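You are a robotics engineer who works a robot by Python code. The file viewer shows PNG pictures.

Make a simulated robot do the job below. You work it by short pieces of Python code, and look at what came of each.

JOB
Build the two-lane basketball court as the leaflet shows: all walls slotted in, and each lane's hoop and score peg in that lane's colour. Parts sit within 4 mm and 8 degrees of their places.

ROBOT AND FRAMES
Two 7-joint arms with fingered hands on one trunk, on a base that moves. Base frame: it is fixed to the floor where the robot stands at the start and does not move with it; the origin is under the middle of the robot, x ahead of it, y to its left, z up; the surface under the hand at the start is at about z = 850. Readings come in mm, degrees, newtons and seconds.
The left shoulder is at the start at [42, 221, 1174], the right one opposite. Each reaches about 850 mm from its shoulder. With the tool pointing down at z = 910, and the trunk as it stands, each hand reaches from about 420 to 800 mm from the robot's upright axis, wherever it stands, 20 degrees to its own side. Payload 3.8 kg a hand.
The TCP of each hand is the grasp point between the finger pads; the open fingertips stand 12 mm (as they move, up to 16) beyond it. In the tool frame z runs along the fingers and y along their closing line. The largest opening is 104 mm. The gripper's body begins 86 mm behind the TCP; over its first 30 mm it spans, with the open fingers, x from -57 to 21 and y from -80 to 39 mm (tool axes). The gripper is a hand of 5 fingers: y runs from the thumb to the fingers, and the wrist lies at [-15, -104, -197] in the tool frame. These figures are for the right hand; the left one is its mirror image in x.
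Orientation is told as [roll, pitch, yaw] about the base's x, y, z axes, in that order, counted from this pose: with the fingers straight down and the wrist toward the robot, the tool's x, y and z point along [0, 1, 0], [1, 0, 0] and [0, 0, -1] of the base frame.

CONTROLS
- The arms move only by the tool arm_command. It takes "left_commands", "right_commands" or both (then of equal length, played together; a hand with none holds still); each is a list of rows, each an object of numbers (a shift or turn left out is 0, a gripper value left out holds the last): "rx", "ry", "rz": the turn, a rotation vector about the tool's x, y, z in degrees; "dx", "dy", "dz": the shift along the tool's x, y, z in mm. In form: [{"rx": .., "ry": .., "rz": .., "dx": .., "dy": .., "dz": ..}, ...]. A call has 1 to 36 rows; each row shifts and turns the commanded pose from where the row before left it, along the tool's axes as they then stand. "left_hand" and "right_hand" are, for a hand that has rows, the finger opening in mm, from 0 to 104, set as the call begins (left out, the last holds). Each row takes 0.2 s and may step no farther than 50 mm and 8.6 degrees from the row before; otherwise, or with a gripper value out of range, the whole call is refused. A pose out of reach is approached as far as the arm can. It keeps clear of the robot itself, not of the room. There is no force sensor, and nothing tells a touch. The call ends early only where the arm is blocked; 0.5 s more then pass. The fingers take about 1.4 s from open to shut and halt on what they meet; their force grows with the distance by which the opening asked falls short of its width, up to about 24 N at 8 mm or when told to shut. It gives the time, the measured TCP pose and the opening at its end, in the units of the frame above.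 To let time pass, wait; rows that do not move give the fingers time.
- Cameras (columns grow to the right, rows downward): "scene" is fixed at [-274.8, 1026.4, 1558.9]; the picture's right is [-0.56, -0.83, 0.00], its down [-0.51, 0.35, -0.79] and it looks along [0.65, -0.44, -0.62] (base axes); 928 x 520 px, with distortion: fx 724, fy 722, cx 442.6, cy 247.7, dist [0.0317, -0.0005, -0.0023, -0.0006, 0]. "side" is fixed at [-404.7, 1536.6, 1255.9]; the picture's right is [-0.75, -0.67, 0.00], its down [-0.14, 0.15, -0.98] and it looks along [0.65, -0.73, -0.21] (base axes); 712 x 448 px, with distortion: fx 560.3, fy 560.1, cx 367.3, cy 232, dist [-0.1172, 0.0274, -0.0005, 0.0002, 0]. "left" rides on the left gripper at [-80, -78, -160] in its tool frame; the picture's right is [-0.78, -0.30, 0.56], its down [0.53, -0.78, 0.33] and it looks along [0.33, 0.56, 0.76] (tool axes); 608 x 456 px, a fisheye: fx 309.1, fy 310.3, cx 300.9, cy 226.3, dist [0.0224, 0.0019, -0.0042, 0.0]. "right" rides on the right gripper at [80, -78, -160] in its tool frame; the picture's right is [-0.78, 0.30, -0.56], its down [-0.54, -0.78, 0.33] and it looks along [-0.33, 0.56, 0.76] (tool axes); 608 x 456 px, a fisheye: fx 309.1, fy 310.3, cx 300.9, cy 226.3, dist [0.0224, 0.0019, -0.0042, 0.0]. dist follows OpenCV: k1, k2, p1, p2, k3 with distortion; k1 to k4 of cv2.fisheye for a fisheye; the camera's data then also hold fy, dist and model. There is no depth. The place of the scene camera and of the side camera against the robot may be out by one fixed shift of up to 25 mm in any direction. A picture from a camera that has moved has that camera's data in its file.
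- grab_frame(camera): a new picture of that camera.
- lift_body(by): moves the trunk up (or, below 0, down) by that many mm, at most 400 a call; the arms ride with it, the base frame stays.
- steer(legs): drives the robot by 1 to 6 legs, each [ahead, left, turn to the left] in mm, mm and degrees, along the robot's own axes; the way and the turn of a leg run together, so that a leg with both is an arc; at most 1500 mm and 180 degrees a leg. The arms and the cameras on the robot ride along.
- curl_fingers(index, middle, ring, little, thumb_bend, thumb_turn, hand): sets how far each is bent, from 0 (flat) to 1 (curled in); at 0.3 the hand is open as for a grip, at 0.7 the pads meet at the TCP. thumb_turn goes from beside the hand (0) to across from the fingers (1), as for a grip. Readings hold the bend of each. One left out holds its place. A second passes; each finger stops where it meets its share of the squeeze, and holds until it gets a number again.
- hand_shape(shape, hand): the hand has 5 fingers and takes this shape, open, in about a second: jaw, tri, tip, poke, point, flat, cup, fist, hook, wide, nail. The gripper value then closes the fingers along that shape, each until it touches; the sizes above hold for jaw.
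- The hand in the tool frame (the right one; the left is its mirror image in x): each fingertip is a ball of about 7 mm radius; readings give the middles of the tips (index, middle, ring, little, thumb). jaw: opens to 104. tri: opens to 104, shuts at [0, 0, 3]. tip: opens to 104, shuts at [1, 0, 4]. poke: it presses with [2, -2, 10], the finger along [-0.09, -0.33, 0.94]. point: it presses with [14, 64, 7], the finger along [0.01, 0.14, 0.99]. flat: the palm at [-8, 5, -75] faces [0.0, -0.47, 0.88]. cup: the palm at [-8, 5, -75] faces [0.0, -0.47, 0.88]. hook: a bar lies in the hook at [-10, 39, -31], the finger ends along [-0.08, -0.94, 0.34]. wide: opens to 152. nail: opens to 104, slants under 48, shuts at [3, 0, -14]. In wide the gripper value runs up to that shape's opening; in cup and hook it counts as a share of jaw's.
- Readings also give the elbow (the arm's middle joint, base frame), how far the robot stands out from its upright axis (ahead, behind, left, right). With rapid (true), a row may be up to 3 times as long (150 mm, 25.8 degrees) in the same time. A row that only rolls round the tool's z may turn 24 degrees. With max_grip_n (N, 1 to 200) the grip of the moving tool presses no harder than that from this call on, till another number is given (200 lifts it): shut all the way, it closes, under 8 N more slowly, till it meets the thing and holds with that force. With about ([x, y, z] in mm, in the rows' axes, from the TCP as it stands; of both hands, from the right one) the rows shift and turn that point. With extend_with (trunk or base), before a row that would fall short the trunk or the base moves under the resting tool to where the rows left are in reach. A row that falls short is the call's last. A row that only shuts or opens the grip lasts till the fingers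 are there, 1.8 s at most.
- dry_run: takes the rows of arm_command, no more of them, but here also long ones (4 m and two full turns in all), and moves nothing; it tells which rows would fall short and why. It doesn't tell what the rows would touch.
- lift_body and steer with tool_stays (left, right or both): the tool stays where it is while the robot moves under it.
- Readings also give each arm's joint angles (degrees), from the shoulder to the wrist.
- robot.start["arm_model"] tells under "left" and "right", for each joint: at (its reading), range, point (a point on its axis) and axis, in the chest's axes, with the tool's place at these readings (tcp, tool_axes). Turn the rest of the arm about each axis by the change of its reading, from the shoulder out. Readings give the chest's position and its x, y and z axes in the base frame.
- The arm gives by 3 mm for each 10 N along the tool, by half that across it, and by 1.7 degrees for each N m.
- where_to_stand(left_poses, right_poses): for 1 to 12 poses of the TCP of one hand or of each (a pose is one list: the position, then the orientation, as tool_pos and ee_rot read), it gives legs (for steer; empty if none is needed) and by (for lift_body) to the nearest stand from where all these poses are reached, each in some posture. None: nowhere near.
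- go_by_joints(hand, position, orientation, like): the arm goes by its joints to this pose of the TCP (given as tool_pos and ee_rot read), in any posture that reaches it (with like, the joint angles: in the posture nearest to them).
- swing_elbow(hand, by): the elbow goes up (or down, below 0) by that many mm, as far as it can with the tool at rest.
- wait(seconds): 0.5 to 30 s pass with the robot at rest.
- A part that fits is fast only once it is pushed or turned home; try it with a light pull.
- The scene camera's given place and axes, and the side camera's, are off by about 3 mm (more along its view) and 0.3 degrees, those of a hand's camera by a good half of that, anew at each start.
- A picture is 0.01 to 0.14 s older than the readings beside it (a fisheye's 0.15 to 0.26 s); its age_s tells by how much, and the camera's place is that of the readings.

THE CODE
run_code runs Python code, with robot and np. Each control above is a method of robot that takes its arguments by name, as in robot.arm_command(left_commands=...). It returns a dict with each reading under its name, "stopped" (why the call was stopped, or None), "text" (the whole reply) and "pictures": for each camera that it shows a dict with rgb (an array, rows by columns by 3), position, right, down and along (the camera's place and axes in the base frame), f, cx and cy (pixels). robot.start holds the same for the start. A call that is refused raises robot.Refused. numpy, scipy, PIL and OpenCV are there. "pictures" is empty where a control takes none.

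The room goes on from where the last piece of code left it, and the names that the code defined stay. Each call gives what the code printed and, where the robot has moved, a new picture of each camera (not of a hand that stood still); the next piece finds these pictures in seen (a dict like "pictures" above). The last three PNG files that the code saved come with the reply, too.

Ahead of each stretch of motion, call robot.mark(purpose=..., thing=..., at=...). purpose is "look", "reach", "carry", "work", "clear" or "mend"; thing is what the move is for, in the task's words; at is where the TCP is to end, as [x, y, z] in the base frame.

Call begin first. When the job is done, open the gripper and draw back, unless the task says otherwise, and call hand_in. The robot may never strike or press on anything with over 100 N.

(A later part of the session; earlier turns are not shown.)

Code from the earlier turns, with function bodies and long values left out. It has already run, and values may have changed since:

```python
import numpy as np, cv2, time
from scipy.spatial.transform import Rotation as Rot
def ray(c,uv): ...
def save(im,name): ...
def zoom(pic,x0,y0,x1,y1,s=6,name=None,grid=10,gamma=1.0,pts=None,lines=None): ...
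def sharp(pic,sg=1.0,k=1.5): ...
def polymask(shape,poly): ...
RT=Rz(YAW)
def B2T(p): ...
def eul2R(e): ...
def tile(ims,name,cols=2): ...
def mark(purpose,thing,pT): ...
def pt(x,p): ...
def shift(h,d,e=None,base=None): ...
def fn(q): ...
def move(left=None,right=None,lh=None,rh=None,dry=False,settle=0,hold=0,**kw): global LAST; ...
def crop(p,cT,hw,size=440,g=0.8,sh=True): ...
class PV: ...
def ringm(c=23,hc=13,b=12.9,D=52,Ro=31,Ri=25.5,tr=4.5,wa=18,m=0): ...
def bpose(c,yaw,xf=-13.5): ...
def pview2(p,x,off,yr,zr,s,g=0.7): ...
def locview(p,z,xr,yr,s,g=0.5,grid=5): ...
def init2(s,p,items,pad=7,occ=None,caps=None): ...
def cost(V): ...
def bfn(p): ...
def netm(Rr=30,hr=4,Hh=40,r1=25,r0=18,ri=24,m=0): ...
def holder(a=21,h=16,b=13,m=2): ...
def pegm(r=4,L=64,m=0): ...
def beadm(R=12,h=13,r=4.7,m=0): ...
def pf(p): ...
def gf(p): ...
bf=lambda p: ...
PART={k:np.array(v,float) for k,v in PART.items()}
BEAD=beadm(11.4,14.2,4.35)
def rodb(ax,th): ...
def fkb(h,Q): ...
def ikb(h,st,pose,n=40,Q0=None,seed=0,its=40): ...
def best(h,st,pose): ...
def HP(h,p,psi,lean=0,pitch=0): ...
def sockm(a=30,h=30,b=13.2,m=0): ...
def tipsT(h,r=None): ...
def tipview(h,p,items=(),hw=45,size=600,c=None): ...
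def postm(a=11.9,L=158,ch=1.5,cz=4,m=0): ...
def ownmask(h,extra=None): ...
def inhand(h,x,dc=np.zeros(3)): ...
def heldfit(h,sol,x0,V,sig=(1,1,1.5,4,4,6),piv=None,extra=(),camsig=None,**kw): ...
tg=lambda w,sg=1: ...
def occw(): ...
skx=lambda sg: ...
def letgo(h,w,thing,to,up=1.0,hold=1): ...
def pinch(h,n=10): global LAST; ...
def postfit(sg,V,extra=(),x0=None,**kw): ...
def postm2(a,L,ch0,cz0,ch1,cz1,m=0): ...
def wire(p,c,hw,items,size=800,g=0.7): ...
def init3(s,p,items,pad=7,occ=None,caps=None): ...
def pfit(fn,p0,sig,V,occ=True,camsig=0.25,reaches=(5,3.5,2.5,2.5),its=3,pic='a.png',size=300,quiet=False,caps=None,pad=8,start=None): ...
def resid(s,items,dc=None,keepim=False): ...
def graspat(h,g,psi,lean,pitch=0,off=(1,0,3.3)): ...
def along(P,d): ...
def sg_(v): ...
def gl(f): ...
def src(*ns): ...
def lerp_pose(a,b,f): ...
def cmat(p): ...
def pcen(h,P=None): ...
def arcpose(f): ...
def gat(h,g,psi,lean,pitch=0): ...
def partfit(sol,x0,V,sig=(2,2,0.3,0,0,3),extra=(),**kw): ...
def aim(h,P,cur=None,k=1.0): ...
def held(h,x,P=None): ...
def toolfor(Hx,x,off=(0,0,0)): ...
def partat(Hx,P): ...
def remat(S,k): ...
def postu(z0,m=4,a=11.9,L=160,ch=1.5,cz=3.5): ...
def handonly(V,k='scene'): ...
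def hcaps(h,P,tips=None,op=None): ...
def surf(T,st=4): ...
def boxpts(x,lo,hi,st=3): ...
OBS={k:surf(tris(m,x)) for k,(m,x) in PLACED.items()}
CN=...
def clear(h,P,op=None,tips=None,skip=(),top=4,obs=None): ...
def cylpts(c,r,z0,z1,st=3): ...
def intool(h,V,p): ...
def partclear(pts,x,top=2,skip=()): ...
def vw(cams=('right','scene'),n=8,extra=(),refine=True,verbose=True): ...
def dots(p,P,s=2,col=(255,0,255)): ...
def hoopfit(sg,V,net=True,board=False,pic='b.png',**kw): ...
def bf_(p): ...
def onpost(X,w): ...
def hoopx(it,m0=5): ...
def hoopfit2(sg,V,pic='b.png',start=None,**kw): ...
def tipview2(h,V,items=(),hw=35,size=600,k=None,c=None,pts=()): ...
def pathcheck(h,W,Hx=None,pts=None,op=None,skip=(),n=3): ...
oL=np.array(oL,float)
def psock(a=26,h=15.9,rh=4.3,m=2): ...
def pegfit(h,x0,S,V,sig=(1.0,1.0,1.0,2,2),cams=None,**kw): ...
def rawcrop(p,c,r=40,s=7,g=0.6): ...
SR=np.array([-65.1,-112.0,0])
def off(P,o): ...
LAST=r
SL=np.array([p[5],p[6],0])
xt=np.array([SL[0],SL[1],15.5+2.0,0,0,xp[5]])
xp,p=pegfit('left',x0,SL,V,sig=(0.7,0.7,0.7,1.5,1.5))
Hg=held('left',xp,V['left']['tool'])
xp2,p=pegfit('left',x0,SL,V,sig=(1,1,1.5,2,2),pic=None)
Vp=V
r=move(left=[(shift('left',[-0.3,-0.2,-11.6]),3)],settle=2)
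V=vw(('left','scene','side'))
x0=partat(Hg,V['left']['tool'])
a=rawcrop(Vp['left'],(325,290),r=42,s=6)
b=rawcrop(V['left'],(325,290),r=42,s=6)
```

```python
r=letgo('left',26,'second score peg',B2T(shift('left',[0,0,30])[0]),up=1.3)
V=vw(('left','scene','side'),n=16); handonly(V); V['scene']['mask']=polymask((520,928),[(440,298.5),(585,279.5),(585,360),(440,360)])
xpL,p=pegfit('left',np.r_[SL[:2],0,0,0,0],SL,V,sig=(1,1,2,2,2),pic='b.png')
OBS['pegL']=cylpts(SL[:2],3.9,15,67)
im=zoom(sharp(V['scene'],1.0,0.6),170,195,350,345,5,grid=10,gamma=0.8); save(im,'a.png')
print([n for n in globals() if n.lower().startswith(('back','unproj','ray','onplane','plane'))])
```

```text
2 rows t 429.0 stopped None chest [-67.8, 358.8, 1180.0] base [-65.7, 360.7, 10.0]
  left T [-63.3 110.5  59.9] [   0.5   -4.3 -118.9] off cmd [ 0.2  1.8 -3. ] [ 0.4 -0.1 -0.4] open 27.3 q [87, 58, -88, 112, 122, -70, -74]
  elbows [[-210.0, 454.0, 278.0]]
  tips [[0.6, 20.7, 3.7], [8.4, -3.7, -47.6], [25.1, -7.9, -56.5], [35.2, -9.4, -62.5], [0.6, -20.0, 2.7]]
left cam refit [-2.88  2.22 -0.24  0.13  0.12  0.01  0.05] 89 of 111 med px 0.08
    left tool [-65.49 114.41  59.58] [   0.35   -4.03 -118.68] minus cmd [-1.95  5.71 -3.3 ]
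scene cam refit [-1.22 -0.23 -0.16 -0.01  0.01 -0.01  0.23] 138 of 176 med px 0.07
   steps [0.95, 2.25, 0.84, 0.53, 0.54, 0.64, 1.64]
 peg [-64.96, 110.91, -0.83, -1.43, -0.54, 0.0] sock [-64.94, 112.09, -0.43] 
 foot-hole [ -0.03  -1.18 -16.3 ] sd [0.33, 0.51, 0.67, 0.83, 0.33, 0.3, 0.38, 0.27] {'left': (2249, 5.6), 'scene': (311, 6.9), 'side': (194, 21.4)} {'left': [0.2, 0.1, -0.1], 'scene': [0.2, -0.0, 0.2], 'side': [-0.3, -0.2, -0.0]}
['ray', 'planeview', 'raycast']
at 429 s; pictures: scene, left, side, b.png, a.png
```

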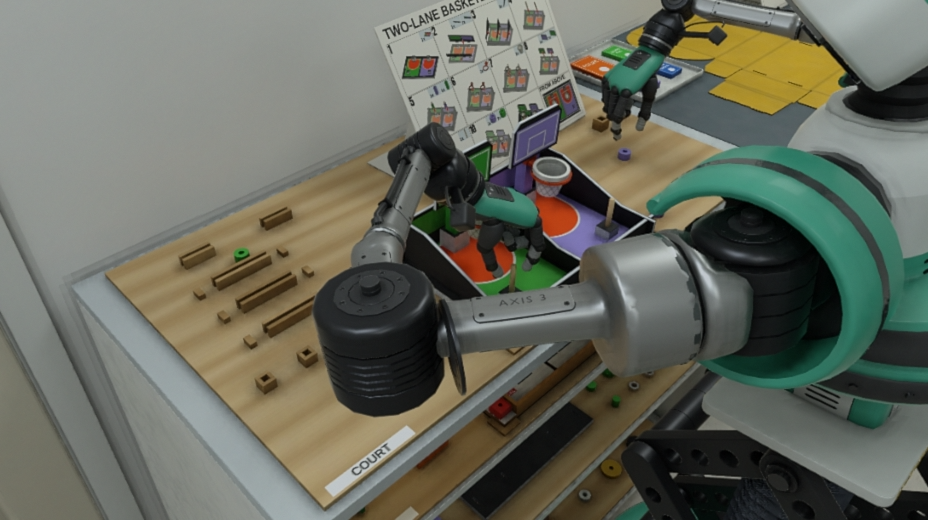

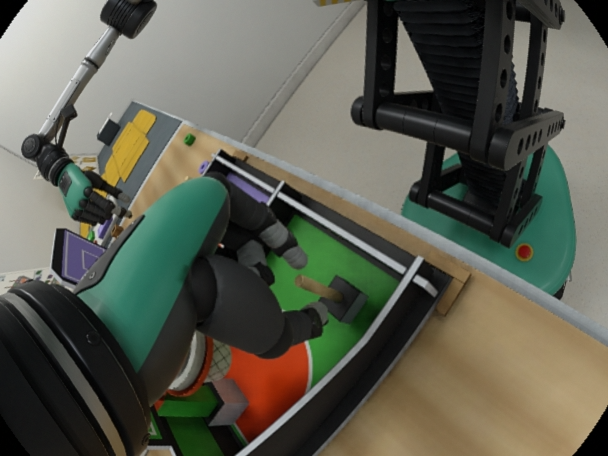

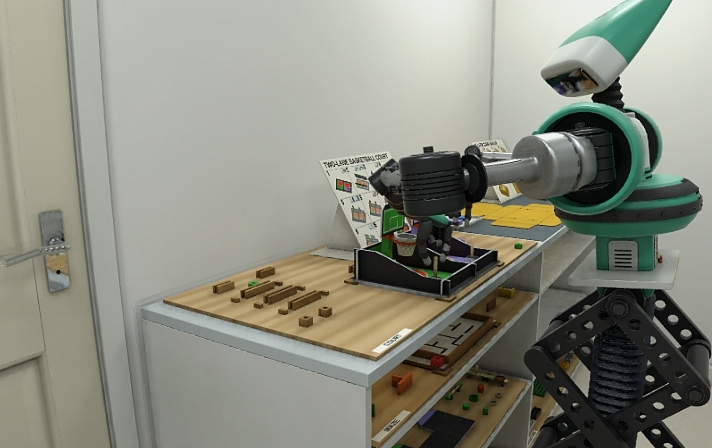

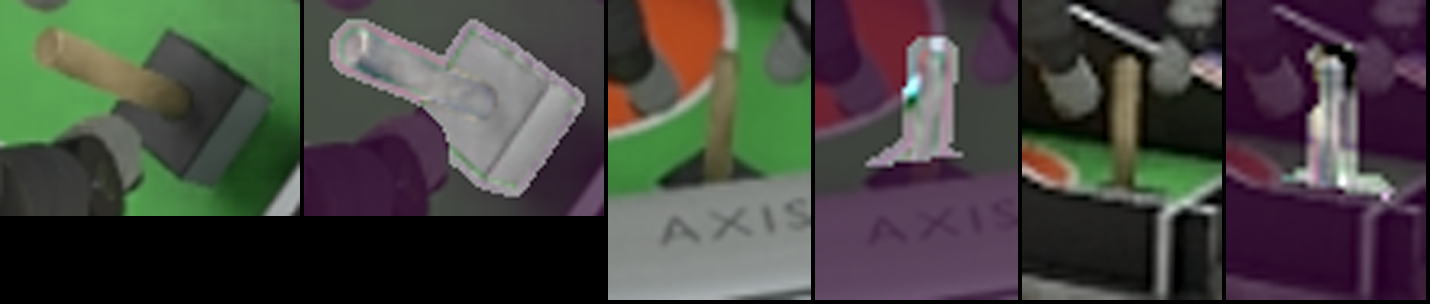

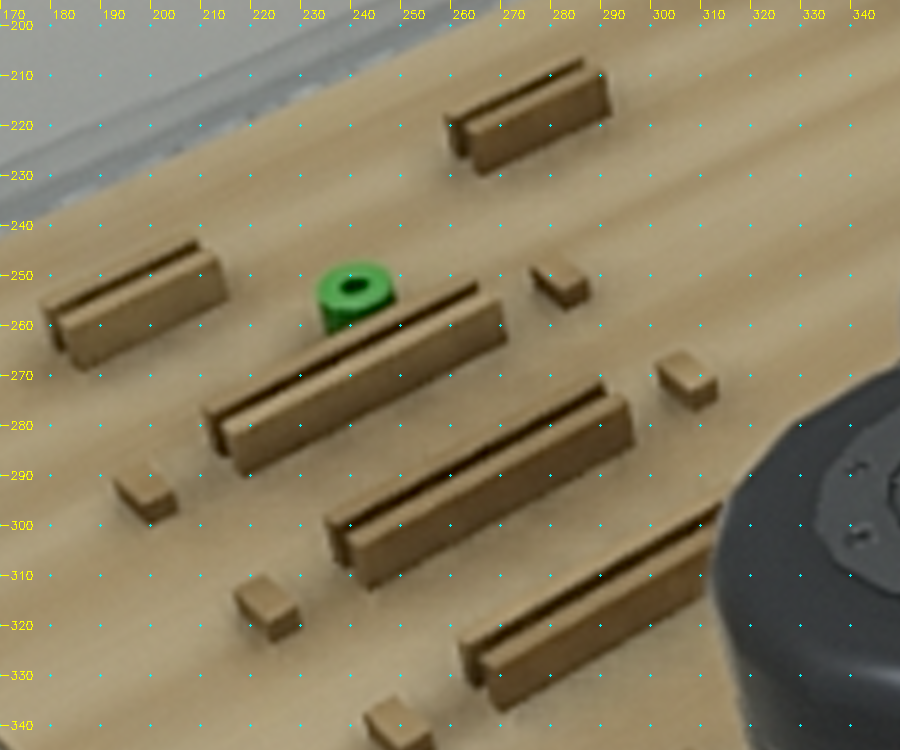

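```python
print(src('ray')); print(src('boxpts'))
def onw(p,px,w):
    o=B2T(p['position']); d=ray(p,px); 
    d=np.array(d[1] if isinstance(d,tuple) else d,float).ravel(); d=RT.T@d; return o+d*(w-o[2])/d[2]
S=V['scene']
# near-bottom corners, then the top corner above gives the height
for nm,b0,b1,t0,tb in (('rack3',(219,290),(271.5,262.5),(217,282),(210.5,276.5)),('rackL',(186,269),(216,254.5),(183.5,260.5),(177.5,255.5)),('rackR',(266,230),(292.5,217.5),(264.5,221.5),(258.5,217.5)),('rack2',(244,313),(297,283.5),(242,304.5),(235,298.5))):
    A=onw(S,b0,-10); B=onw(S,b1,-10)
    ws=np.arange(0,25,0.5); w=ws[np.argmin([np.linalg.norm(onw(S,t0,w)[:2]-A[:2]) for w in ws])]
    print(nm,np.round(A,1),np.round(B,1),'top',w,'back corner',np.round(onw(S,tb,w),1))
print(np.round(onw(S,(283.5,256.5),-10),1),np.round(onw(S,(200.5,299.5),-10),1))
xb=partfit(BEAD,PART['gb2'],{k:V[k] for k in('scene','side')},sig=(2,2,0.2,0,0,0))
```

```text
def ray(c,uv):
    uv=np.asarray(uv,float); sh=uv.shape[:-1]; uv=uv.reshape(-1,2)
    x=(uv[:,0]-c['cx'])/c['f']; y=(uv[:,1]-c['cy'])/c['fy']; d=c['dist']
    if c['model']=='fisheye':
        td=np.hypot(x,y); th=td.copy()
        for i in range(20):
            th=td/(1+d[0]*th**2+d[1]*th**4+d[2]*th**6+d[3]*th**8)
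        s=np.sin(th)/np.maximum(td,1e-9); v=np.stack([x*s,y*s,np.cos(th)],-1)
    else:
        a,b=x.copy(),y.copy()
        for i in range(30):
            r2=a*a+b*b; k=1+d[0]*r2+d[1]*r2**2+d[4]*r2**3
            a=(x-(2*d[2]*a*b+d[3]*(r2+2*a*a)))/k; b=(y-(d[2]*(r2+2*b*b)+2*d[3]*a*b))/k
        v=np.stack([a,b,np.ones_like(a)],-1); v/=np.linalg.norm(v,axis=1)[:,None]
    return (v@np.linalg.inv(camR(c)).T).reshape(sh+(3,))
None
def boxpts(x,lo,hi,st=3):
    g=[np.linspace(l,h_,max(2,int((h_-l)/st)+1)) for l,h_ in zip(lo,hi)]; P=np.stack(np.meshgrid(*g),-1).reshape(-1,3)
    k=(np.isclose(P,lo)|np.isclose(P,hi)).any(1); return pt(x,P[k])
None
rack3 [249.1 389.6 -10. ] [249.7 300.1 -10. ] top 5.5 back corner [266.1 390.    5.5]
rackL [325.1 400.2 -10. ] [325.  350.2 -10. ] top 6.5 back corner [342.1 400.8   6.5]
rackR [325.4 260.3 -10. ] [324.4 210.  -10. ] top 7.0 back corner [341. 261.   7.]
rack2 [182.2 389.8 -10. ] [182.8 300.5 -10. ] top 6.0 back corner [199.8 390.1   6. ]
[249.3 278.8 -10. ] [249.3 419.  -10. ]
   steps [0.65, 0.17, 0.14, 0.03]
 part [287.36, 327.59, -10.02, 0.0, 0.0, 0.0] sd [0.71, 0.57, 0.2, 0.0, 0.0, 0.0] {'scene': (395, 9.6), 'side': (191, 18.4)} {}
at 429 s; pictures: a.png
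```

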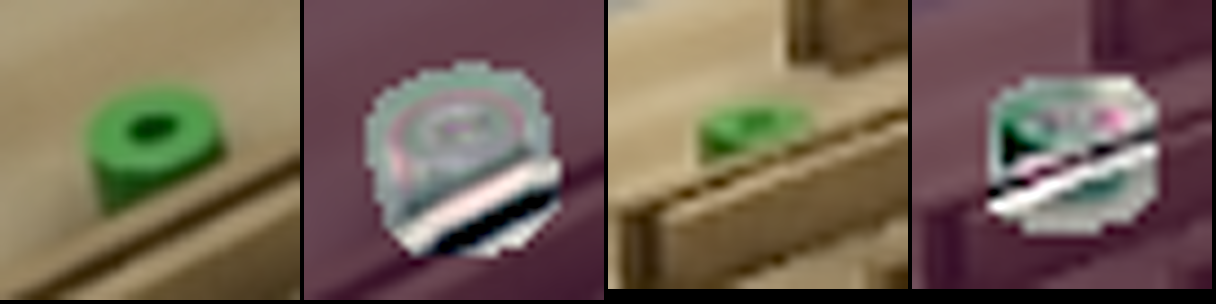

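```python
Z=np.zeros(6)
OBS['rack3']=boxpts(Z,[249,300,-10],[266.5,390,6],2); OBS['rack2']=boxpts(Z,[182,300,-10],[200,390,6]); OBS['rack1']=boxpts(Z,[115,300,-10],[133,390,6])
OBS['rackL']=boxpts(Z,[324.5,350,-10],[342,400.5,6.5],2); OBS['rackR']=boxpts(Z,[324.5,210,-10],[342,260.5,6.5],2)
OBS['stop3']=np.r_[boxpts(Z,[249,271,-10],[266.5,279.5,-2],2),boxpts(Z,[249,410,-10],[266.5,419.5,-2],2)]
gb2=np.array([287.6,327.6,0.3])
for psi in (-90,-75,-65,-55,55,65,75,90):
    row=[]
    for lean,pitch in ((4,0),(-6,0),(-14,0),(4,8),(14,0)):
        P=gat('left',gb2,psi,lean,pitch); b=best('left',(-427,1),P)
        c=clear('left',P,op=34,skip=('gb2',),top=1)[0]
        row.append('%s|%4.1f %s'%('  --' if b is None else '%4.0f'%b[0],c[0],c[2]))
    print(psi,'   '.join(row))
print(robot.where_to_stand(left_poses=[list(map(float,np.r_[gat('left',gb2,-75,4)[0],Rot.from_matrix(gat('left',gb2,-75,4)[1]@eul2R([0,0,0]).T).as_euler('xyz',degrees=True)]))])['text'])
print({k:LAST[k] for k in LAST if 'trunk' in k or 'stand' in k or 'chest' in k})
```

```text
-90   --|11.1 idx2     --| 9.7 idx2     --| 8.0 idx2     --|11.2 th2     --|11.3 idx2
-75   --| 5.1 th2     --| 3.9 th2     --| 2.7 th2     --| 4.5 th2     --| 5.2 th2
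-65   --| 0.7 th2     --|-0.4 th2     --|-1.4 th2     --|-0.3 th2     --| 1.1 th2
-55   --|-3.3 th2     --|-4.2 th2     20|-5.1 th2     --|-4.6 th2     --|-2.6 th2
55   40|-4.5 th2     --|-3.6 th2     --|-3.1 th2     47|-5.8 th2     54|-5.5 th2
65   29|-0.7 th2     --| 0.4 th2     --| 0.6 th2     36|-1.7 th2     49|-2.0 th2
75   --| 3.5 th2     --| 4.5 th2     --| 4.6 th2     --| 2.9 th2     42| 2.1 th2
90   --|10.4 th2     --|10.8 idx2     --|10.7 idx2     --|10.4 th2     18| 8.8 th2
legs: [[0.0, 225.0, 0.0], [0.0, 0.0, -30.0]]
by: -200.0
{'trunk travel left (down, up)': [-251.0, 205.0], 'stands out': [561.0, 375.0, 522.0, 541.0], 'chest position': [-67.8, 358.8, 1180.0], 'chest axes': [[0.9794, 0.1684, -0.1112], [-0.1695, 0.9855, 0.0], [0.1096, 0.0188, 0.9938]]}
at 429 s; pictures: scene, side
```

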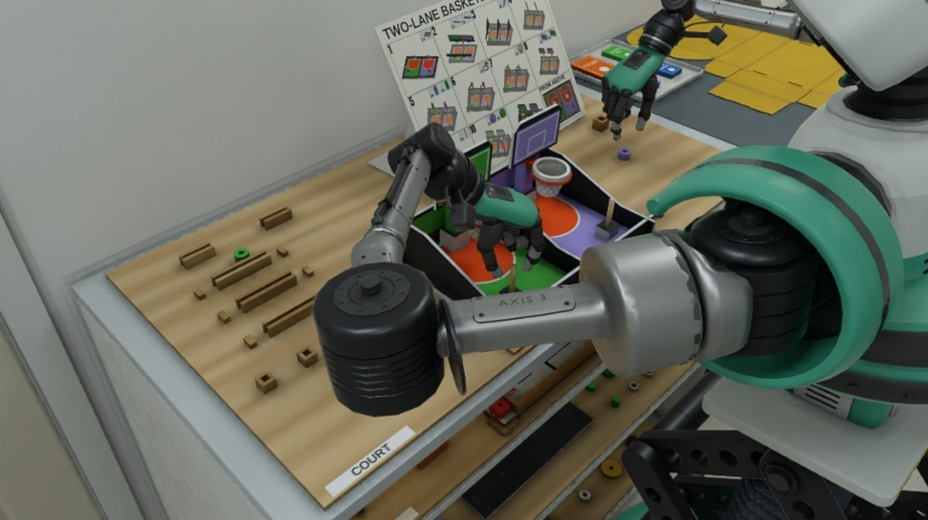

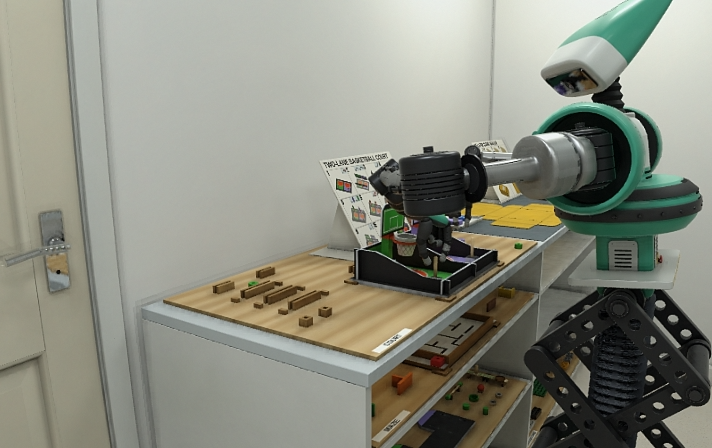

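```python
for psi,lean in ((80,8),(80,12),(85,10),(85,12),(85,16),(90,16),(80,16)):
    out=[]
    for dz in (0,40):
        P=gat('left',gb2+[0,0,dz],psi,lean); b=best('left',(-427,1),P); out.append('--' if b is None else '%4.0f %s'%(b[0],np.round(b[1]).astype(int).tolist()))
    print(psi,lean,out,clear('left',gat('left',gb2,psi,lean),op=34,skip=('gb2',),top=3))
print()
for lean in (12,):
  for psi in range(-135,100,15):
    out=[]; cs=[]
    for w in (25.8,40,60,85):
        P=gat('left',[SL[0],SL[1],w],psi,lean); b=best('left',(-427,1),P); out.append(-1 if b is None else int(b[0]))
        cs.append(clear('left',P,op=32,skip=('pegL','sock'),top=1)[0])
    P=gat('left',[SL[0],SL[1],25.8],psi,lean)
    print(lean,psi,out,cs[0],cs[1],clear('left',P,op=23,obs={'pegL':OBS['pegL']},top=1)[0])
```

```text
80 8 ['   9 [81, 3, -21, 11, -15, -74, 91]', '  24 [77, 7, -25, 26, -10, -84, 88]'] [(5.2, 'rack3', 'th2'), (18.6, 'stop3', 'th2'), (22.8, 'rackL', 'idx2')]
80 12 ['  32 [75, 15, -51, 34, 13, -81, 99]', '  37 [93, 22, -99, 39, 57, -78, 109]'] [(4.6, 'rack3', 'th2'), (18.3, 'stop3', 'th2'), (22.9, 'rackL', 'idx2')]
85 10 ['--', '  22 [79, 6, -25, 24, -12, -84, 93]'] [(7.2, 'rack3', 'th2'), (19.4, 'stop3', 'th2'), (25.0, 'rackL', 'idx2')]
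85 12 ['  22 [74, 6, -26, 24, -12, -80, 97]', '  30 [83, 16, -66, 32, 28, -85, 104]'] [(6.9, 'rack3', 'th2'), (19.2, 'stop3', 'th2'), (25.0, 'rackL', 'idx2')]
85 16 ['  35 [82, 20, -80, 37, 37, -79, 114]', '  38 [95, 22, -107, 42, 61, -77, 119]'] [(6.1, 'rack3', 'th2'), (18.9, 'stop3', 'th2'), (24.9, 'rackL', 'idx2')]
90 16 ['  27 [76, 12, -51, 29, 11, -82, 110]', '  33 [91, 19, -95, 35, 52, -82, 118]'] [(8.4, 'rack3', 'th2'), (20.0, 'stop3', 'th2'), (27.1, 'rackL', 'idx2')]
80 16 ['  41 [88, 24, -96, 43, 51, -74, 115]', '  40 [96, 26, -106, 47, 60, -75, 116]'] [(3.9, 'rack3', 'th2'), (18.1, 'stop3', 'th2'), (22.8, 'rackL', 'idx2')]

12 -135 [32, 31, 29, 27] (-3.0, 'brdL', 'wrist') (6.5, 'brdL', 'wrist') (2.1, 'pegL', 'mid2')
12 -120 [38, 37, 36, 34] (6.8, 'ringL', 'palm2') (10.6, 'ringL', 'lit3') (2.2, 'pegL', 'mid2')
12 -105 [35, 35, 34, 33] (-3.7, 'ringL', 'lit1') (-0.2, 'ringL', 'lit1') (2.3, 'pegL', 'mid2')
12 -90 [29, 29, 28, 27] (-6.3, 'ringL', 'lit1') (-4.7, 'ringL', 'lit1') (2.1, 'pegL', 'mid2')
12 -75 [23, 22, 21, 21] (1.5, 'ringL', 'lit1') (0.5, 'ringL', 'lit1') (2.1, 'pegL', 'mid2')
12 -60 [16, 15, 15, 14] (7.7, 'sw1', 'th2') (12.2, 'ringL', 'lit1') (2.4, 'pegL', 'mid2')
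12 -45 [10, 9, 8, 7] (11.2, 'sw1', 'th2') (16.1, 'sw1', 'th2') (2.1, 'pegL', 'mid2')
12 -30 [4, 3, 2, 2] (6.8, 'sw1', 'lit1') (13.2, 'fw', 'th2') (2.1, 'pegL', 'mid2')
12 -15 [0, -1, -1, -1] (6.4, 'fw', 'th2') (11.1, 'fw', 'th2') (2.4, 'pegL', 'mid2')
12 0 [-1, -1, -1, -1] (5.1, 'fw', 'th2') (10.3, 'fw', 'th2') (2.1, 'pegL', 'mid2')
12 15 [-1, -1, -1, -1] (5.6, 'fw', 'th2') (10.9, 'fw', 'th2') (2.1, 'pegL', 'mid2')
12 30 [-1, -1, -1, -1] (7.5, 'fw', 'th2') (12.8, 'fw', 'th2') (2.4, 'pegL', 'mid2')
12 45 [3, 2, 1, 0] (11.0, 'fw', 'th2') (14.9, 'sw1', 'idx2') (2.1, 'pegL', 'mid2')
12 60 [2, 1, 1, 0] (8.4, 'sw1', 'idx2') (12.0, 'sw1', 'idx2') (2.1, 'pegL', 'mid2')
12 75 [-1, -1, -1, -1] (6.4, 'sw1', 'idx2') (10.5, 'sw1', 'idx2') (2.4, 'pegL', 'mid2')
12 90 [3, 2, 1, 0] (5.8, 'sw1', 'idx2') (9.8, 'sw1', 'idx2') (2.1, 'pegL', 'mid2')
at 429 s; pictures: none, as the robot has not moved
```

```python
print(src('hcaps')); print(CN)
for lean in (-12,-6,0,4,8,12,16):
    P=gat('left',[SL[0],SL[1],25.8],-120,lean); L=hcaps('left',P,None,23); Q=OBS['pegL']; out=[]
    for i,(a,c,r_) in enumerate(L):
        d=c-a; t=np.clip((Q-a)@d/(d@d),0,1); out.append((round(float(np.linalg.norm(Q-a-t[:,None]*d,axis=1).min()-r_),1),CN[i]))
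    print(lean,sorted(out)[:3],'peg top in tool',np.round((RT.T@P[1]).T@(np.array([SL[0],SL[1],67])-B2T(P[0])),1), clear('left',P,op=32,skip=('pegL','sock'),top=2))
P=gat('left',[0,0,0],0,0); 
for (a,c,r_),n in zip(hcaps('left',P,None,23),CN):
    f=lambda q:np.round((RT.T@P[1]).T@(q-B2T(P[0])),0).tolist(); print(n,f(a),f(c),r_)
```

```text
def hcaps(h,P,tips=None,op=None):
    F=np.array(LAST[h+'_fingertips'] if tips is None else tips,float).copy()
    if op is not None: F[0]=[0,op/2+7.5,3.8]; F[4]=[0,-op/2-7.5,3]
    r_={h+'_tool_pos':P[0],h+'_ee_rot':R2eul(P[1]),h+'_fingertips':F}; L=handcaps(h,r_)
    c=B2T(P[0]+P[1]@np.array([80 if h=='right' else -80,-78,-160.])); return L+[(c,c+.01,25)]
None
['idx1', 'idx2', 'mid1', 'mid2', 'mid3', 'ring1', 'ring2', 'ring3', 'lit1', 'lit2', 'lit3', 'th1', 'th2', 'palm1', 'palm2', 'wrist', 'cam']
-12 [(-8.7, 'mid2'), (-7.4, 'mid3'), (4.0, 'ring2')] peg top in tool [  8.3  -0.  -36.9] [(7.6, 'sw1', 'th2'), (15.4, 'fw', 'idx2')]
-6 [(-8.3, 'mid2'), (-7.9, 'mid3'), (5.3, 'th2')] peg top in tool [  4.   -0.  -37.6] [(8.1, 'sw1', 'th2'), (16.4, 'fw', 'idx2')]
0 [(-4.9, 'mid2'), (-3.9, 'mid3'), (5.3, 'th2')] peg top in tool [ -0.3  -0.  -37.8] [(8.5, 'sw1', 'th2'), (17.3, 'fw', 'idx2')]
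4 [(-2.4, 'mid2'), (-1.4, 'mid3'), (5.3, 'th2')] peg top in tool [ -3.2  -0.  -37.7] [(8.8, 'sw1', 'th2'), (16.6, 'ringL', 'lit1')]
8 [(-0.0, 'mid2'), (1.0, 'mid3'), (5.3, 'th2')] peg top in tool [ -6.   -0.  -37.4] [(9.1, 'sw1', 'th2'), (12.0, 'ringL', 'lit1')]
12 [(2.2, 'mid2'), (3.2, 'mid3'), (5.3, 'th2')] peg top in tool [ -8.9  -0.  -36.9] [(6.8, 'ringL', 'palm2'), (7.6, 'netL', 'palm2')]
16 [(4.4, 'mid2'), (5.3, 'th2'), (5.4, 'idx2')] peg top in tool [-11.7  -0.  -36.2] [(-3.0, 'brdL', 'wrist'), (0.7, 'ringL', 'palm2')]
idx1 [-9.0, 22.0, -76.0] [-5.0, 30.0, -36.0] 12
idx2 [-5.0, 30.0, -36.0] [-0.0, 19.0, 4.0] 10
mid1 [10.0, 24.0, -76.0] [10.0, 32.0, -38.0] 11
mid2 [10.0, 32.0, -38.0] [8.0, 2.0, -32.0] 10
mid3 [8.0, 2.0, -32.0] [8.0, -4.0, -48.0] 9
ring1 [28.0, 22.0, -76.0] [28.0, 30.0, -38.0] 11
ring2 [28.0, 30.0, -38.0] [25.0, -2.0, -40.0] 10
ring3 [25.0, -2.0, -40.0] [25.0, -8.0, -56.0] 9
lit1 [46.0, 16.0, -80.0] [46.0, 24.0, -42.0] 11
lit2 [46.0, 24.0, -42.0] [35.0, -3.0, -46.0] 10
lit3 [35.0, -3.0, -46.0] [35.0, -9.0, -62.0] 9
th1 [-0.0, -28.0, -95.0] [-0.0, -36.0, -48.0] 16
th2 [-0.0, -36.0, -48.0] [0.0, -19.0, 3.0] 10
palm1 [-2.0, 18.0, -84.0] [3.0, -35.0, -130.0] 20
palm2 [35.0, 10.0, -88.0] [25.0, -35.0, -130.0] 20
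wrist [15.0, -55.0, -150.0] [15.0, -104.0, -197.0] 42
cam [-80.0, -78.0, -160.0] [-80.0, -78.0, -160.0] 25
at 429 s; pictures: none, as the robot has not moved
```

```python
OB2={k:OBS[k] for k in OBS if k in ('sw3','sw2','bw','fw','sw1','postL','postR','slvL','slvR','ringL','ringR','netR','netL','brdL','brdR')}
def pegclr(h,P,k):
    L=hcaps(h,P,None,23); Q=OBS[k]; m=1e9
    for i,(a,c,r_) in enumerate(L):
        if CN[i] in('idx2','th2'): continue
        d=c-a; t=np.clip((Q-a)@d/(d@d),0,1); m=min(m,float(np.linalg.norm(Q-a-t[:,None]*d,axis=1).min()-r_))
    return m
print(LAST['right_fingertips'])
for h,S_,k,rng in (('left',SL,'pegL',range(-140,-35,10)),('right',SL,'pegL',range(40,150,10)),('right',SR,'pegR',range(40,150,10))):
    print(h,k)
    for psi in rng:
        s='%5d '%psi
        for w,lean in ((25.8,11),(40,8),(40,12)):
            P=gat(h,[S_[0],S_[1],w],psi,lean); b=best(h,(-427,1),P); b2=best(h,(-427,1),gat(h,[S_[0],S_[1],85],psi,lean))
            c=clear(h,P,op=30,obs=OB2,top=1)[0]
            s+='| m%3d/%3d c%5.1f %-5s %-5s p%4.1f '%(-1 if b is None else b[0],-1 if b2 is None else b2[0],c[0],c[1],c[2],pegclr(h,P,k))
        print(s)
```

```text
[[0.7, 27.2, 4.8], [-8.6, -3.8, -46.9], [-24.8, -6.7, -54.8], [-36.4, -7.9, -61.5], [0.3, -28.9, 3.4]]
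left pegL
 -140 | m 30/ 25 c -2.1 brdL  wrist p 1.6 | m 30/ 27 c 13.3 brdL  wrist p 1.8 | m 28/ 24 c  5.6 brdL  wrist p 3.3 
 -130 | m 35/ 30 c  2.4 brdL  wrist p 1.5 | m 36/ 32 c 15.1 sw1   th2   p 1.7 | m 33/ 30 c  8.0 brdL  wrist p 3.2 
 -120 | m 39/ 35 c  8.3 ringL palm2 p 1.6 | m 37/ 36 c 13.3 sw1   th2   p 1.8 | m 37/ 34 c 10.6 ringL lit3  p 3.3 
 -110 | m 36/ 34 c  0.6 ringL lit1  p 1.9 | m 33/ 32 c  7.4 ringL lit1  p 2.0 | m 37/ 35 c  3.1 ringL lit1  p 3.5 
 -100 | m 33/ 31 c -4.4 ringL lit1  p 1.6 | m 29/ 28 c  1.6 ringL lit1  p 1.8 | m 33/ 31 c -2.8 ringL lit1  p 3.3 
  -90 | m 28/ 26 c -5.1 ringL lit1  p 1.5 | m 25/ 24 c -1.0 ringL lit1  p 1.7 | m 29/ 27 c -4.7 ringL lit1  p 3.2 
  -80 | m 24/ 22 c -1.3 ringL lit1  p 1.5 | m 21/ 20 c  0.3 ringL lit1  p 1.7 | m 24/ 23 c -2.1 ringL lit1  p 3.2 
  -70 | m 20/ 18 c  5.7 ringL lit1  p 1.6 | m 17/ 16 c  4.9 ringL lit1  p 1.8 | m 20/ 18 c  3.8 ringL lit1  p 3.3 
  -60 | m 15/ 13 c  8.5 sw1   th2   p 1.9 | m 13/ 11 c 12.0 ringL lit1  p 2.0 | m 15/ 14 c 12.2 ringL lit1  p 3.5 
  -50 | m 11/  9 c 10.6 sw1   th2   p 1.6 | m  9/  7 c 15.6 sw1   th2   p 1.8 | m 11/ 10 c 15.5 sw1   th2   p 3.3 
  -40 | m  7/  5 c 10.9 sw1   lit1  p 1.5 | m  5/  4 c 16.1 fw    th2   p 1.7 | m  7/  5 c 16.1 fw    th2   p 3.2 
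right pegL
   40 | m 24/ 22 c -1.2 ringL lit1  p 1.6 | m 23/ 22 c  0.3 ringL lit1  p 1.5 | m 23/ 22 c -2.1 ringL lit1  p 3.0 
   50 | m 27/ 25 c -5.0 ringL lit1  p 1.8 | m 25/ 24 c -1.0 ringL lit1  p 1.7 | m 26/ 25 c -4.7 ringL lit1  p 3.2 
   60 | m 30/ 28 c -4.4 ringL lit1  p 1.7 | m 28/ 27 c  1.6 ringL lit1  p 1.5 | m 30/ 28 c -2.8 ringL lit1  p 3.1 
   70 | m 34/ 32 c  0.5 ringL lit1  p 1.6 | m 32/ 31 c  7.3 ringL lit1  p 1.4 | m 34/ 33 c  3.0 ringL lit1  p 3.0 
   80 | m 39/ 37 c  7.3 sw1   idx2  p 1.5 | m 36/ 35 c 11.1 sw1   idx2  p 1.4 | m 39/ 38 c  9.6 ringL lit3  p 3.0 
   90 | m 44/ 42 c  6.7 sw1   idx2  p 1.6 | m 41/ 40 c 10.7 sw1   idx2  p 1.5 | m 44/ 43 c 10.7 sw1   idx2  p 3.0 
  100 | m 42/ 43 c  6.9 sw1   idx2  p 1.8 | m 43/ 44 c 11.0 sw1   idx2  p 1.7 | m 42/ 42 c 11.0 sw1   idx2  p 3.2 
  110 | m 38/ 39 c  7.8 sw1   idx2  p 1.7 | m 40/ 40 c 11.9 sw1   idx2  p 1.6 | m 38/ 39 c 11.9 sw1   idx2  p 3.2 
  120 | m 34/ 35 c  6.7 brdL  wrist p 1.6 | m 36/ 37 c 13.3 sw1   idx2  p 1.4 | m 34/ 35 c 12.3 brdL  wrist p 3.0 
  130 | m 30/ 31 c  1.1 brdL  wrist p 1.6 | m 32/ 33 c 15.3 sw1   idx2  p 1.4 | m 30/ 30 c  7.9 brdL  wrist p 3.0 
  140 | m 26/ 27 c -2.1 brdL  wrist p 1.7 | m 28/ 29 c 13.3 brdL  wrist p 1.6 | m 25/ 26 c  5.6 brdL  wrist p 3.1 
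right pegR
   40 | m  7/  5 c 11.0 sw3   lit1  p 1.6 | m  5/  4 c 16.0 fw    th2   p 1.5 | m  7/  5 c 16.0 fw    th2   p 3.0 
   50 | m 11/  9 c 10.7 sw3   th2   p 1.8 | m  9/  7 c 15.7 sw3   th2   p 1.7 | m 11/ 10 c 15.7 sw3   th2   p 3.2 
   60 | m 16/ 13 c  8.7 sw3   th2   p 1.7 | m 13/ 11 c 12.0 ringR lit1  p 1.5 | m 16/ 14 c 12.2 ringR lit1  p 3.1 
   70 | m 20/ 18 c  5.7 ringR lit1  p 1.6 | m 17/ 16 c  4.9 ringR lit1  p 1.4 | m 20/ 19 c  3.9 ringR lit1  p 3.0 
   80 | m 24/ 22 c -1.3 ringR lit1  p 1.5 | m 21/ 20 c  0.4 ringR lit1  p 1.4 | m 24/ 23 c -2.1 ringR lit1  p 3.0 
   90 | m 29/ 27 c -5.1 ringR lit1  p 1.6 | m 25/ 24 c -0.9 ringR lit1  p 1.5 | m 29/ 27 c -4.7 ringR lit1  p 3.0 
  100 | m 33/ 31 c -4.4 ringR lit1  p 1.8 | m 29/ 28 c  1.6 ringR lit1  p 1.7 | m 33/ 31 c -2.7 ringR lit1  p 3.2 
  110 | m 36/ 34 c  0.7 ringR lit1  p 1.7 | m 33/ 32 c  7.5 ringR lit1  p 1.6 | m 37/ 35 c  3.1 ringR lit1  p 3.2 
  120 | m 39/ 35 c  8.3 ringR palm2 p 1.6 | m 37/ 36 c 13.5 sw3   th2   p 1.4 | m 37/ 34 c  9.7 ringR lit3  p 3.0 
  130 | m 35/ 30 c  3.0 brdR  wrist p 1.6 | m 36/ 32 c 15.2 sw3   th2   p 1.4 | m 33/ 29 c  8.6 brdR  wrist p 3.0 
  140 | m 29/ 25 c -1.5 brdR  wrist p 1.7 | m 30/ 27 c 13.9 brdR  wrist p 1.6 | m 28/ 24 c  6.2 brdR  wrist p 3.1
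at 429 s; pictures: none, as the robot has not moved
```

```python
V=vw(('right','left','scene','side'),n=16); handonly(V)
XB={}
ims=[]
for k,cams in (('pb2',('right','scene')),('pb1',('right','scene','left')),('gb1',('right','left','side'))):
    XB[k]=partfit(BEAD,PART[k],{c:V[c] for c in cams},sig=(2,2,0.15,0,0,0),occ=occw(),pic=None,size=220); ims+=pfit.ims
tile(ims,'a.png',6)
for k,psis in (('pb2',(80,100,120)),('pb1',(80,100,120)),('gb1',(60,80,100))):
    for psi in psis:
        P=gat('right',XB[k][:3]+[0,0,10.3],psi,11); b=best('right',(-427,1),P); print(k,psi,None if b is None else round(b[0]),clear('right',P,op=38,skip=(k,'sock'),top=2))
```

```text
right cam refit [-0.03  0.27 -0.3  -0.06 -0.06  0.14  0.52] 113 of 180 med px 0.09
    right tool [  57.95 -336.22   48.99] [ 3.99  0.3  80.08] minus cmd [-1.57  1.67  0.61]
left cam refit [-3.02  2.23 -0.4   0.11  0.09  0.01  0.04] 88 of 111 med px 0.08
    left tool [-65.53 114.37  59.5 ] [   0.39   -4.03 -118.68] minus cmd [-1.99  5.67 -3.38]
scene cam refit [-1.24 -0.19 -0.15 -0.01  0.01 -0.01  0.23] 138 of 176 med px 0.07
   steps [0.81, 0.04, 0.14, 0.02]
 part [57.61, -336.96, -10.01, 0.0, 0.0, 0.0] sd [0.4, 0.43, 0.14, 0.0, 0.0, 0.0] {'right': (1081, 4.2), 'scene': (289, 6.2)} {'scene': [0.1, -0.2, 0.3]}
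   steps [0.23, 0.15, 0.1, 0.02]
 part [-84.27, -226.78, -10.07, 0.0, 0.0, 0.0] sd [0.35, 0.46, 0.14, 0.0, 0.0, 0.0] {'right': (956, 3.3), 'scene': (313, 9.2), 'left': (111, 8.8)} {'right': [-0.1, 0.3, 0.2], 'left': [0.1, -0.2, 0.4]}
   steps [0.86, 0.34, 0.2, 0.03]
 part [-110.82, -369.64, -10.04, 0.0, 0.0, 0.0] sd [0.35, 0.45, 0.14, 0.0, 0.0, 0.0] {'right': (1374, 3.0), 'left': (232, 5.9), 'side': (140, 15.7)} {'left': [0.4, -0.2, 0.4]}
pb2 80 37 [(51.0, 'holdP1', 'lit2'), (85.4, 'leaf', 'lit1')]
pb2 100 25 [(60.8, 'holdP1', 'lit2'), (87.7, 'holdP2', 'th1')]
pb2 120 14 [(53.5, 'holdP1', 'th1'), (86.3, 'holdP2', 'th1')]
pb1 80 27 [(25.7, 'sw3', 'idx1'), (29.3, 'fw', 'idx1')]
pb1 100 33 [(20.6, 'fw', 'idx1'), (22.6, 'sw3', 'ring1')]
pb1 120 35 [(10.5, 'sw3', 'lit1'), (18.1, 'fw', 'idx1')]
gb1 60 32 [(97.9, 'pb1', 'idx2'), (99.2, 'pb2', 'lit1')]
gb1 80 38 [(94.4, 'pb1', 'idx1'), (95.5, 'pb2', 'lit1')]
gb1 100 33 [(89.7, 'pb1', 'ring1'), (101.9, 'pb2', 'lit1')]
at 429 s; pictures: a.png
```

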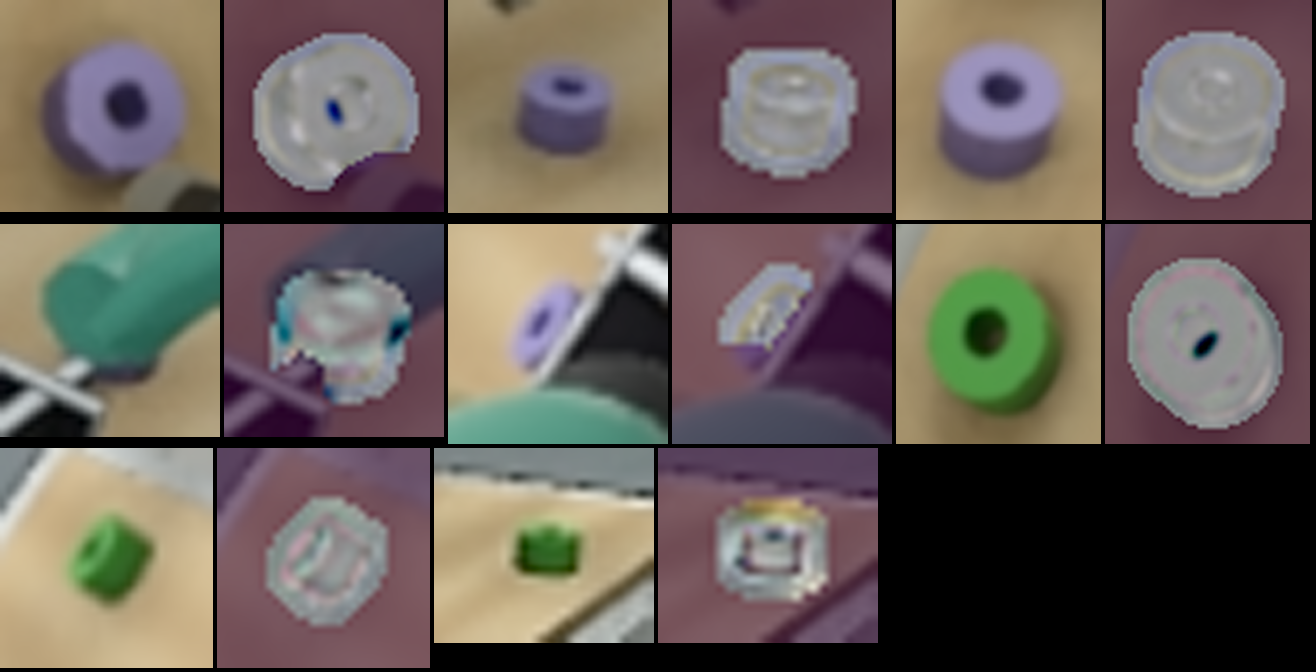

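```python
WL=[(shift('left',[-0.5,-1,38]),16,8),(off(gat('left',[-58,215,112],-108,4,2),oL),40,50),(off(gat('left',[35,315,105],-88,8,0),oL),36)]
pathcheck('left',WL,op=26,skip=('pegL',))
gp=XB['pb2'][:3]*[1,1,0]+[0,0,-10+11.2]
WR=[(aim('right',gat('right',gp+[0,0,16],88,11),V['right']['tool']),12,5),(aim('right',gat('right',gp,88,11),V['right']['tool']),6)]
pathcheck('right',WR,op=40,skip=('pb2',))
mark('reach','first purple bead',gp)
r=move(left=WL,right=WR,settle=2)
V=vw(('right','left','scene','side')); handonly(V)
xb=partfit(BEAD,XB['pb2'],{c:V[c] for c in ('right','scene')},sig=(1,1,0.15,0,0,0),occ=occw(),pic=None)
print(intool('right',V,xb[:3]+[0,0,10.3]-pfit.DC['right']),pcen('right',V['right']['tool']),r['right_fingertips'])
tile([tipview2('right',V,[(BEAD,xb)],hw=45,size=500),tipview2('right',V,[(BEAD,xb)],k='scene',hw=45,size=500)],'a.png',2)
```

```text
10 rows; hand (25.1, 'sw1', 'th2', 0, [-66.0, 114.0, 63.0]) part (1000000000.0,) 
 every row is in reach
left fingertips at the last pose, as now bent (base frame): [[343.0, 728.0, 973.0], [354.0, 754.0, 1024.0], [370.0, 761.0, 1029.0], [381.0, 765.0, 1034.0], [335.0, 767.0, 974.0]]
6 rows; hand (54.3, 'holdP1', 'lit2', 5, [59.0, -336.0, 4.0]) part (1000000000.0,) 
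 every row is in reach
right fingertips at the last pose, as now bent (base frame): [[466.0, 137.0, 869.0], [489.0, 109.0, 918.0], [507.0, 108.0, 923.0], [519.0, 109.0, 927.0], [474.0, 83.0, 870.0]]
12 rows t 432.1 stopped None chest [-68.1, 359.2, 1182.1] base [-65.7, 360.7, 10.0]
  left T [ 38.  313.1 109.3] [ -7.7   0.1 -88.2] off cmd [ 0.2  3.1 -1.2] [ 0.3  0.1 -0.2] open 27.3 q [90, 67, -83, 82, 125, -87, -71]
  right T [  58.3 -337.9    4.7] [11.2 -0.1 87.7] off cmd [-1.8  0.7  0.9] [ 0.2  0.2 -0.2] open 37.7 q [68, 56, -64, 64, 114, -90, -80]
  elbows [[-247.0, 478.0, 292.0], [-221.0, -450.0, 229.0]]
right cam refit [-1.23  1.26 -0.27 -0.1  -0.05  0.07  0.6 ] 79 of 110 med px 0.07
    right tool [  58.62 -335.64    3.4 ] [10.99 -0.17 87.85] minus cmd [-1.51  3.02 -0.46]
left cam refit [-2.08  3.53  0.95  0.13  0.05 -0.08  0.3 ] 200 of 242 med px 0.08
    left tool [ 35.73 315.74 108.07] [ -7.84   0.2  -88.12] minus cmd [-2.14  5.71 -2.45]
scene cam refit [-1.3  -0.05 -0.19 -0.01  0.01 -0.02  0.22] 184 of 234 med px 0.06
   steps [0.61, 0.44, 0.03, 0.02]
 part [57.28, -336.49, -10.02, 0.0, 0.0, 0.0] sd [0.39, 0.41, 0.14, 0.0, 0.0, 0.0] {'right': (1594, 4.7), 'scene': (181, 7.5)} {}
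[ 0.72 -0.81  3.4 ] [  57.32 -336.43   -0.53] [[0.7, 27.2, 4.8], [-8.6, -3.8, -46.9], [-24.8, -6.7, -54.8], [-36.4, -7.9, -61.5], [0.3, -28.9, 3.4]]
at 432 s; pictures: scene, right, left, side, a.png
```

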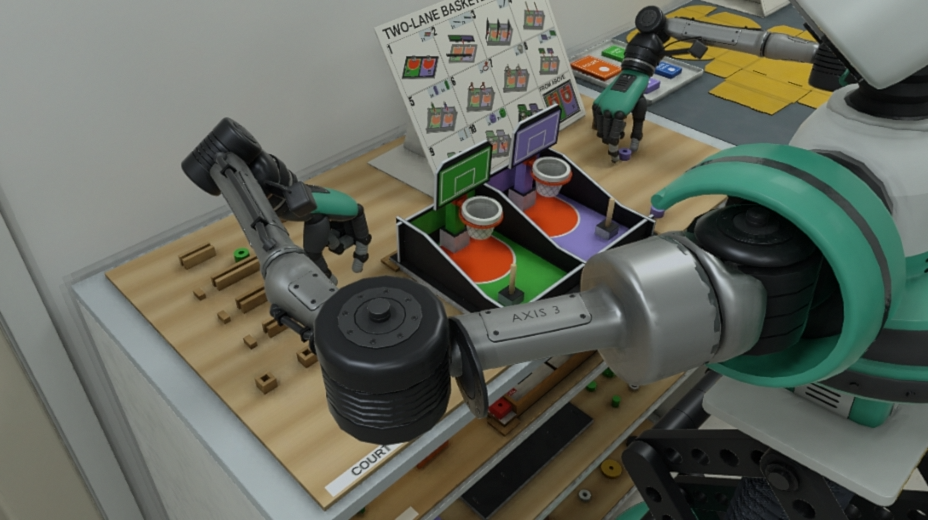

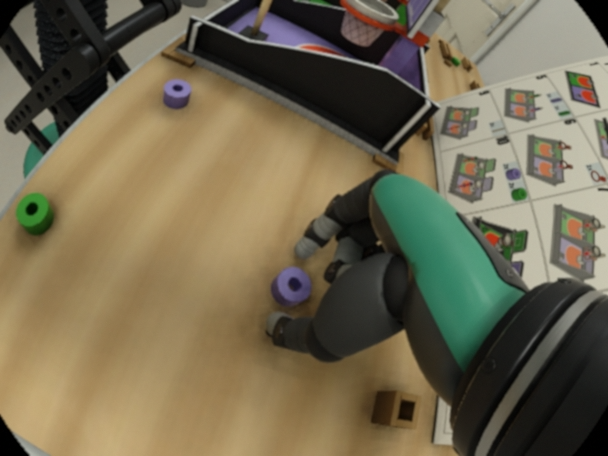

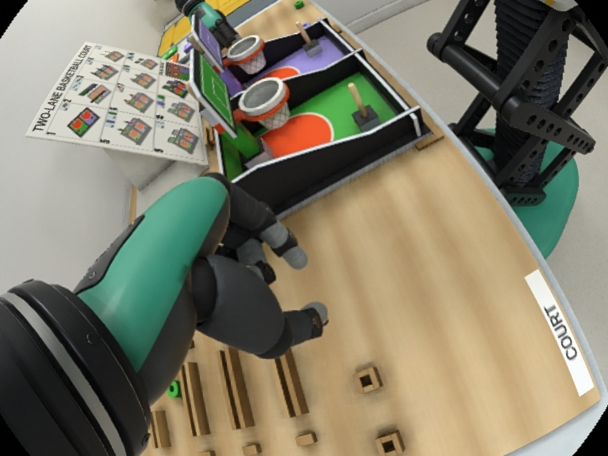

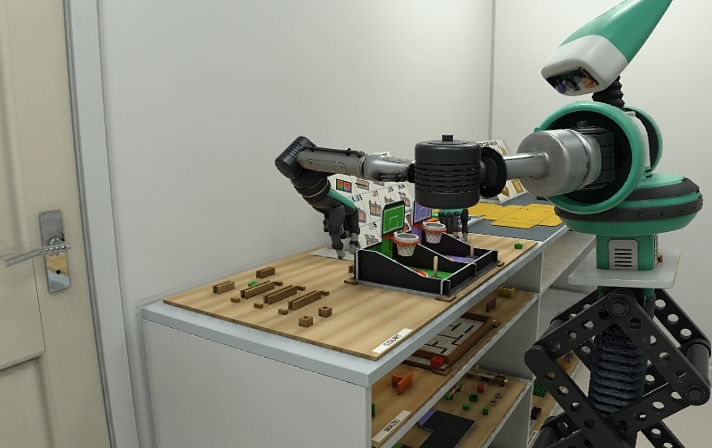

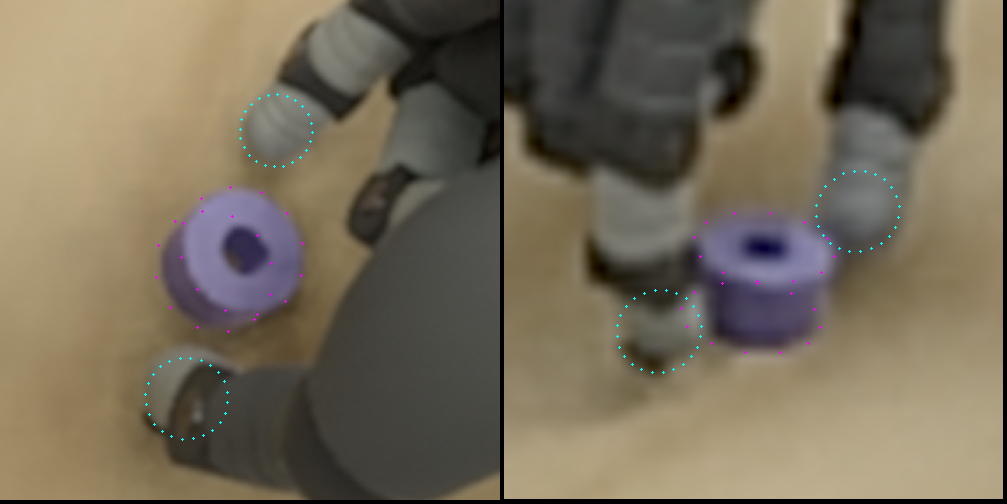

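```python
r=robot.arm_command(right_commands=[{}],right_hand=19,max_grip_n=5); LAST=r; print(r['time_s'],r['right_gripper_width'],r['right_fingertips'],r['right_bend'])
V=vw(('right','scene')); handonly(V)
xb2=heldfit('right',BEAD,xb,V,sig=(1.5,1.5,1,4,4,0),occ=occw(),pic='b.png')
print(intool('right',V,pt(xb2,[0,0,10.3])-pfit.DC['right']),pcen('right',V['right']['tool']))
tile([tipview2('right',V,[(BEAD,xb2)],hw=45,size=500),tipview2('right',V,[(BEAD,xb2)],k='scene',hw=45,size=500)],'a.png',2)
```

```text
433.8 19.5 [[0.8, 16.4, 4.2], [-9.5, -3.4, -51.2], [-25.4, -7.8, -60.0], [-36.5, -8.5, -64.9], [0.2, -16.3, 2.5]] [0.63, 0.96, 0.98, 0.99, 0.62, 1.0]
right cam refit [-1.04  1.17 -0.33 -0.09 -0.05  0.1   0.59] 80 of 110 med px 0.07
    right tool [  58.77 -335.8     3.46] [10.98 -0.18 87.87] minus cmd [-1.36  2.87 -0.4 ]
scene cam refit [-1.3  -0.06 -0.2  -0.01  0.01 -0.02  0.22] 183 of 234 med px 0.06
   steps [1.84, 0.54, 0.28, 0.1]
 held [57.13, -337.14, -9.72, -2.6, -1.25, 0.0] d [-0.39, -0.16, 0.36, -2.6, -1.25, 0.0] sd [0.31, 0.33, 0.42, 1.02, 0.91, 0.0] {'right': (1041, 5.3), 'scene': (120, 7.4)} {}
[ 1.23 -0.95  3.13] [  57.64 -335.69    0.27]
at 434 s; pictures: scene, right, side, b.png, a.png
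```

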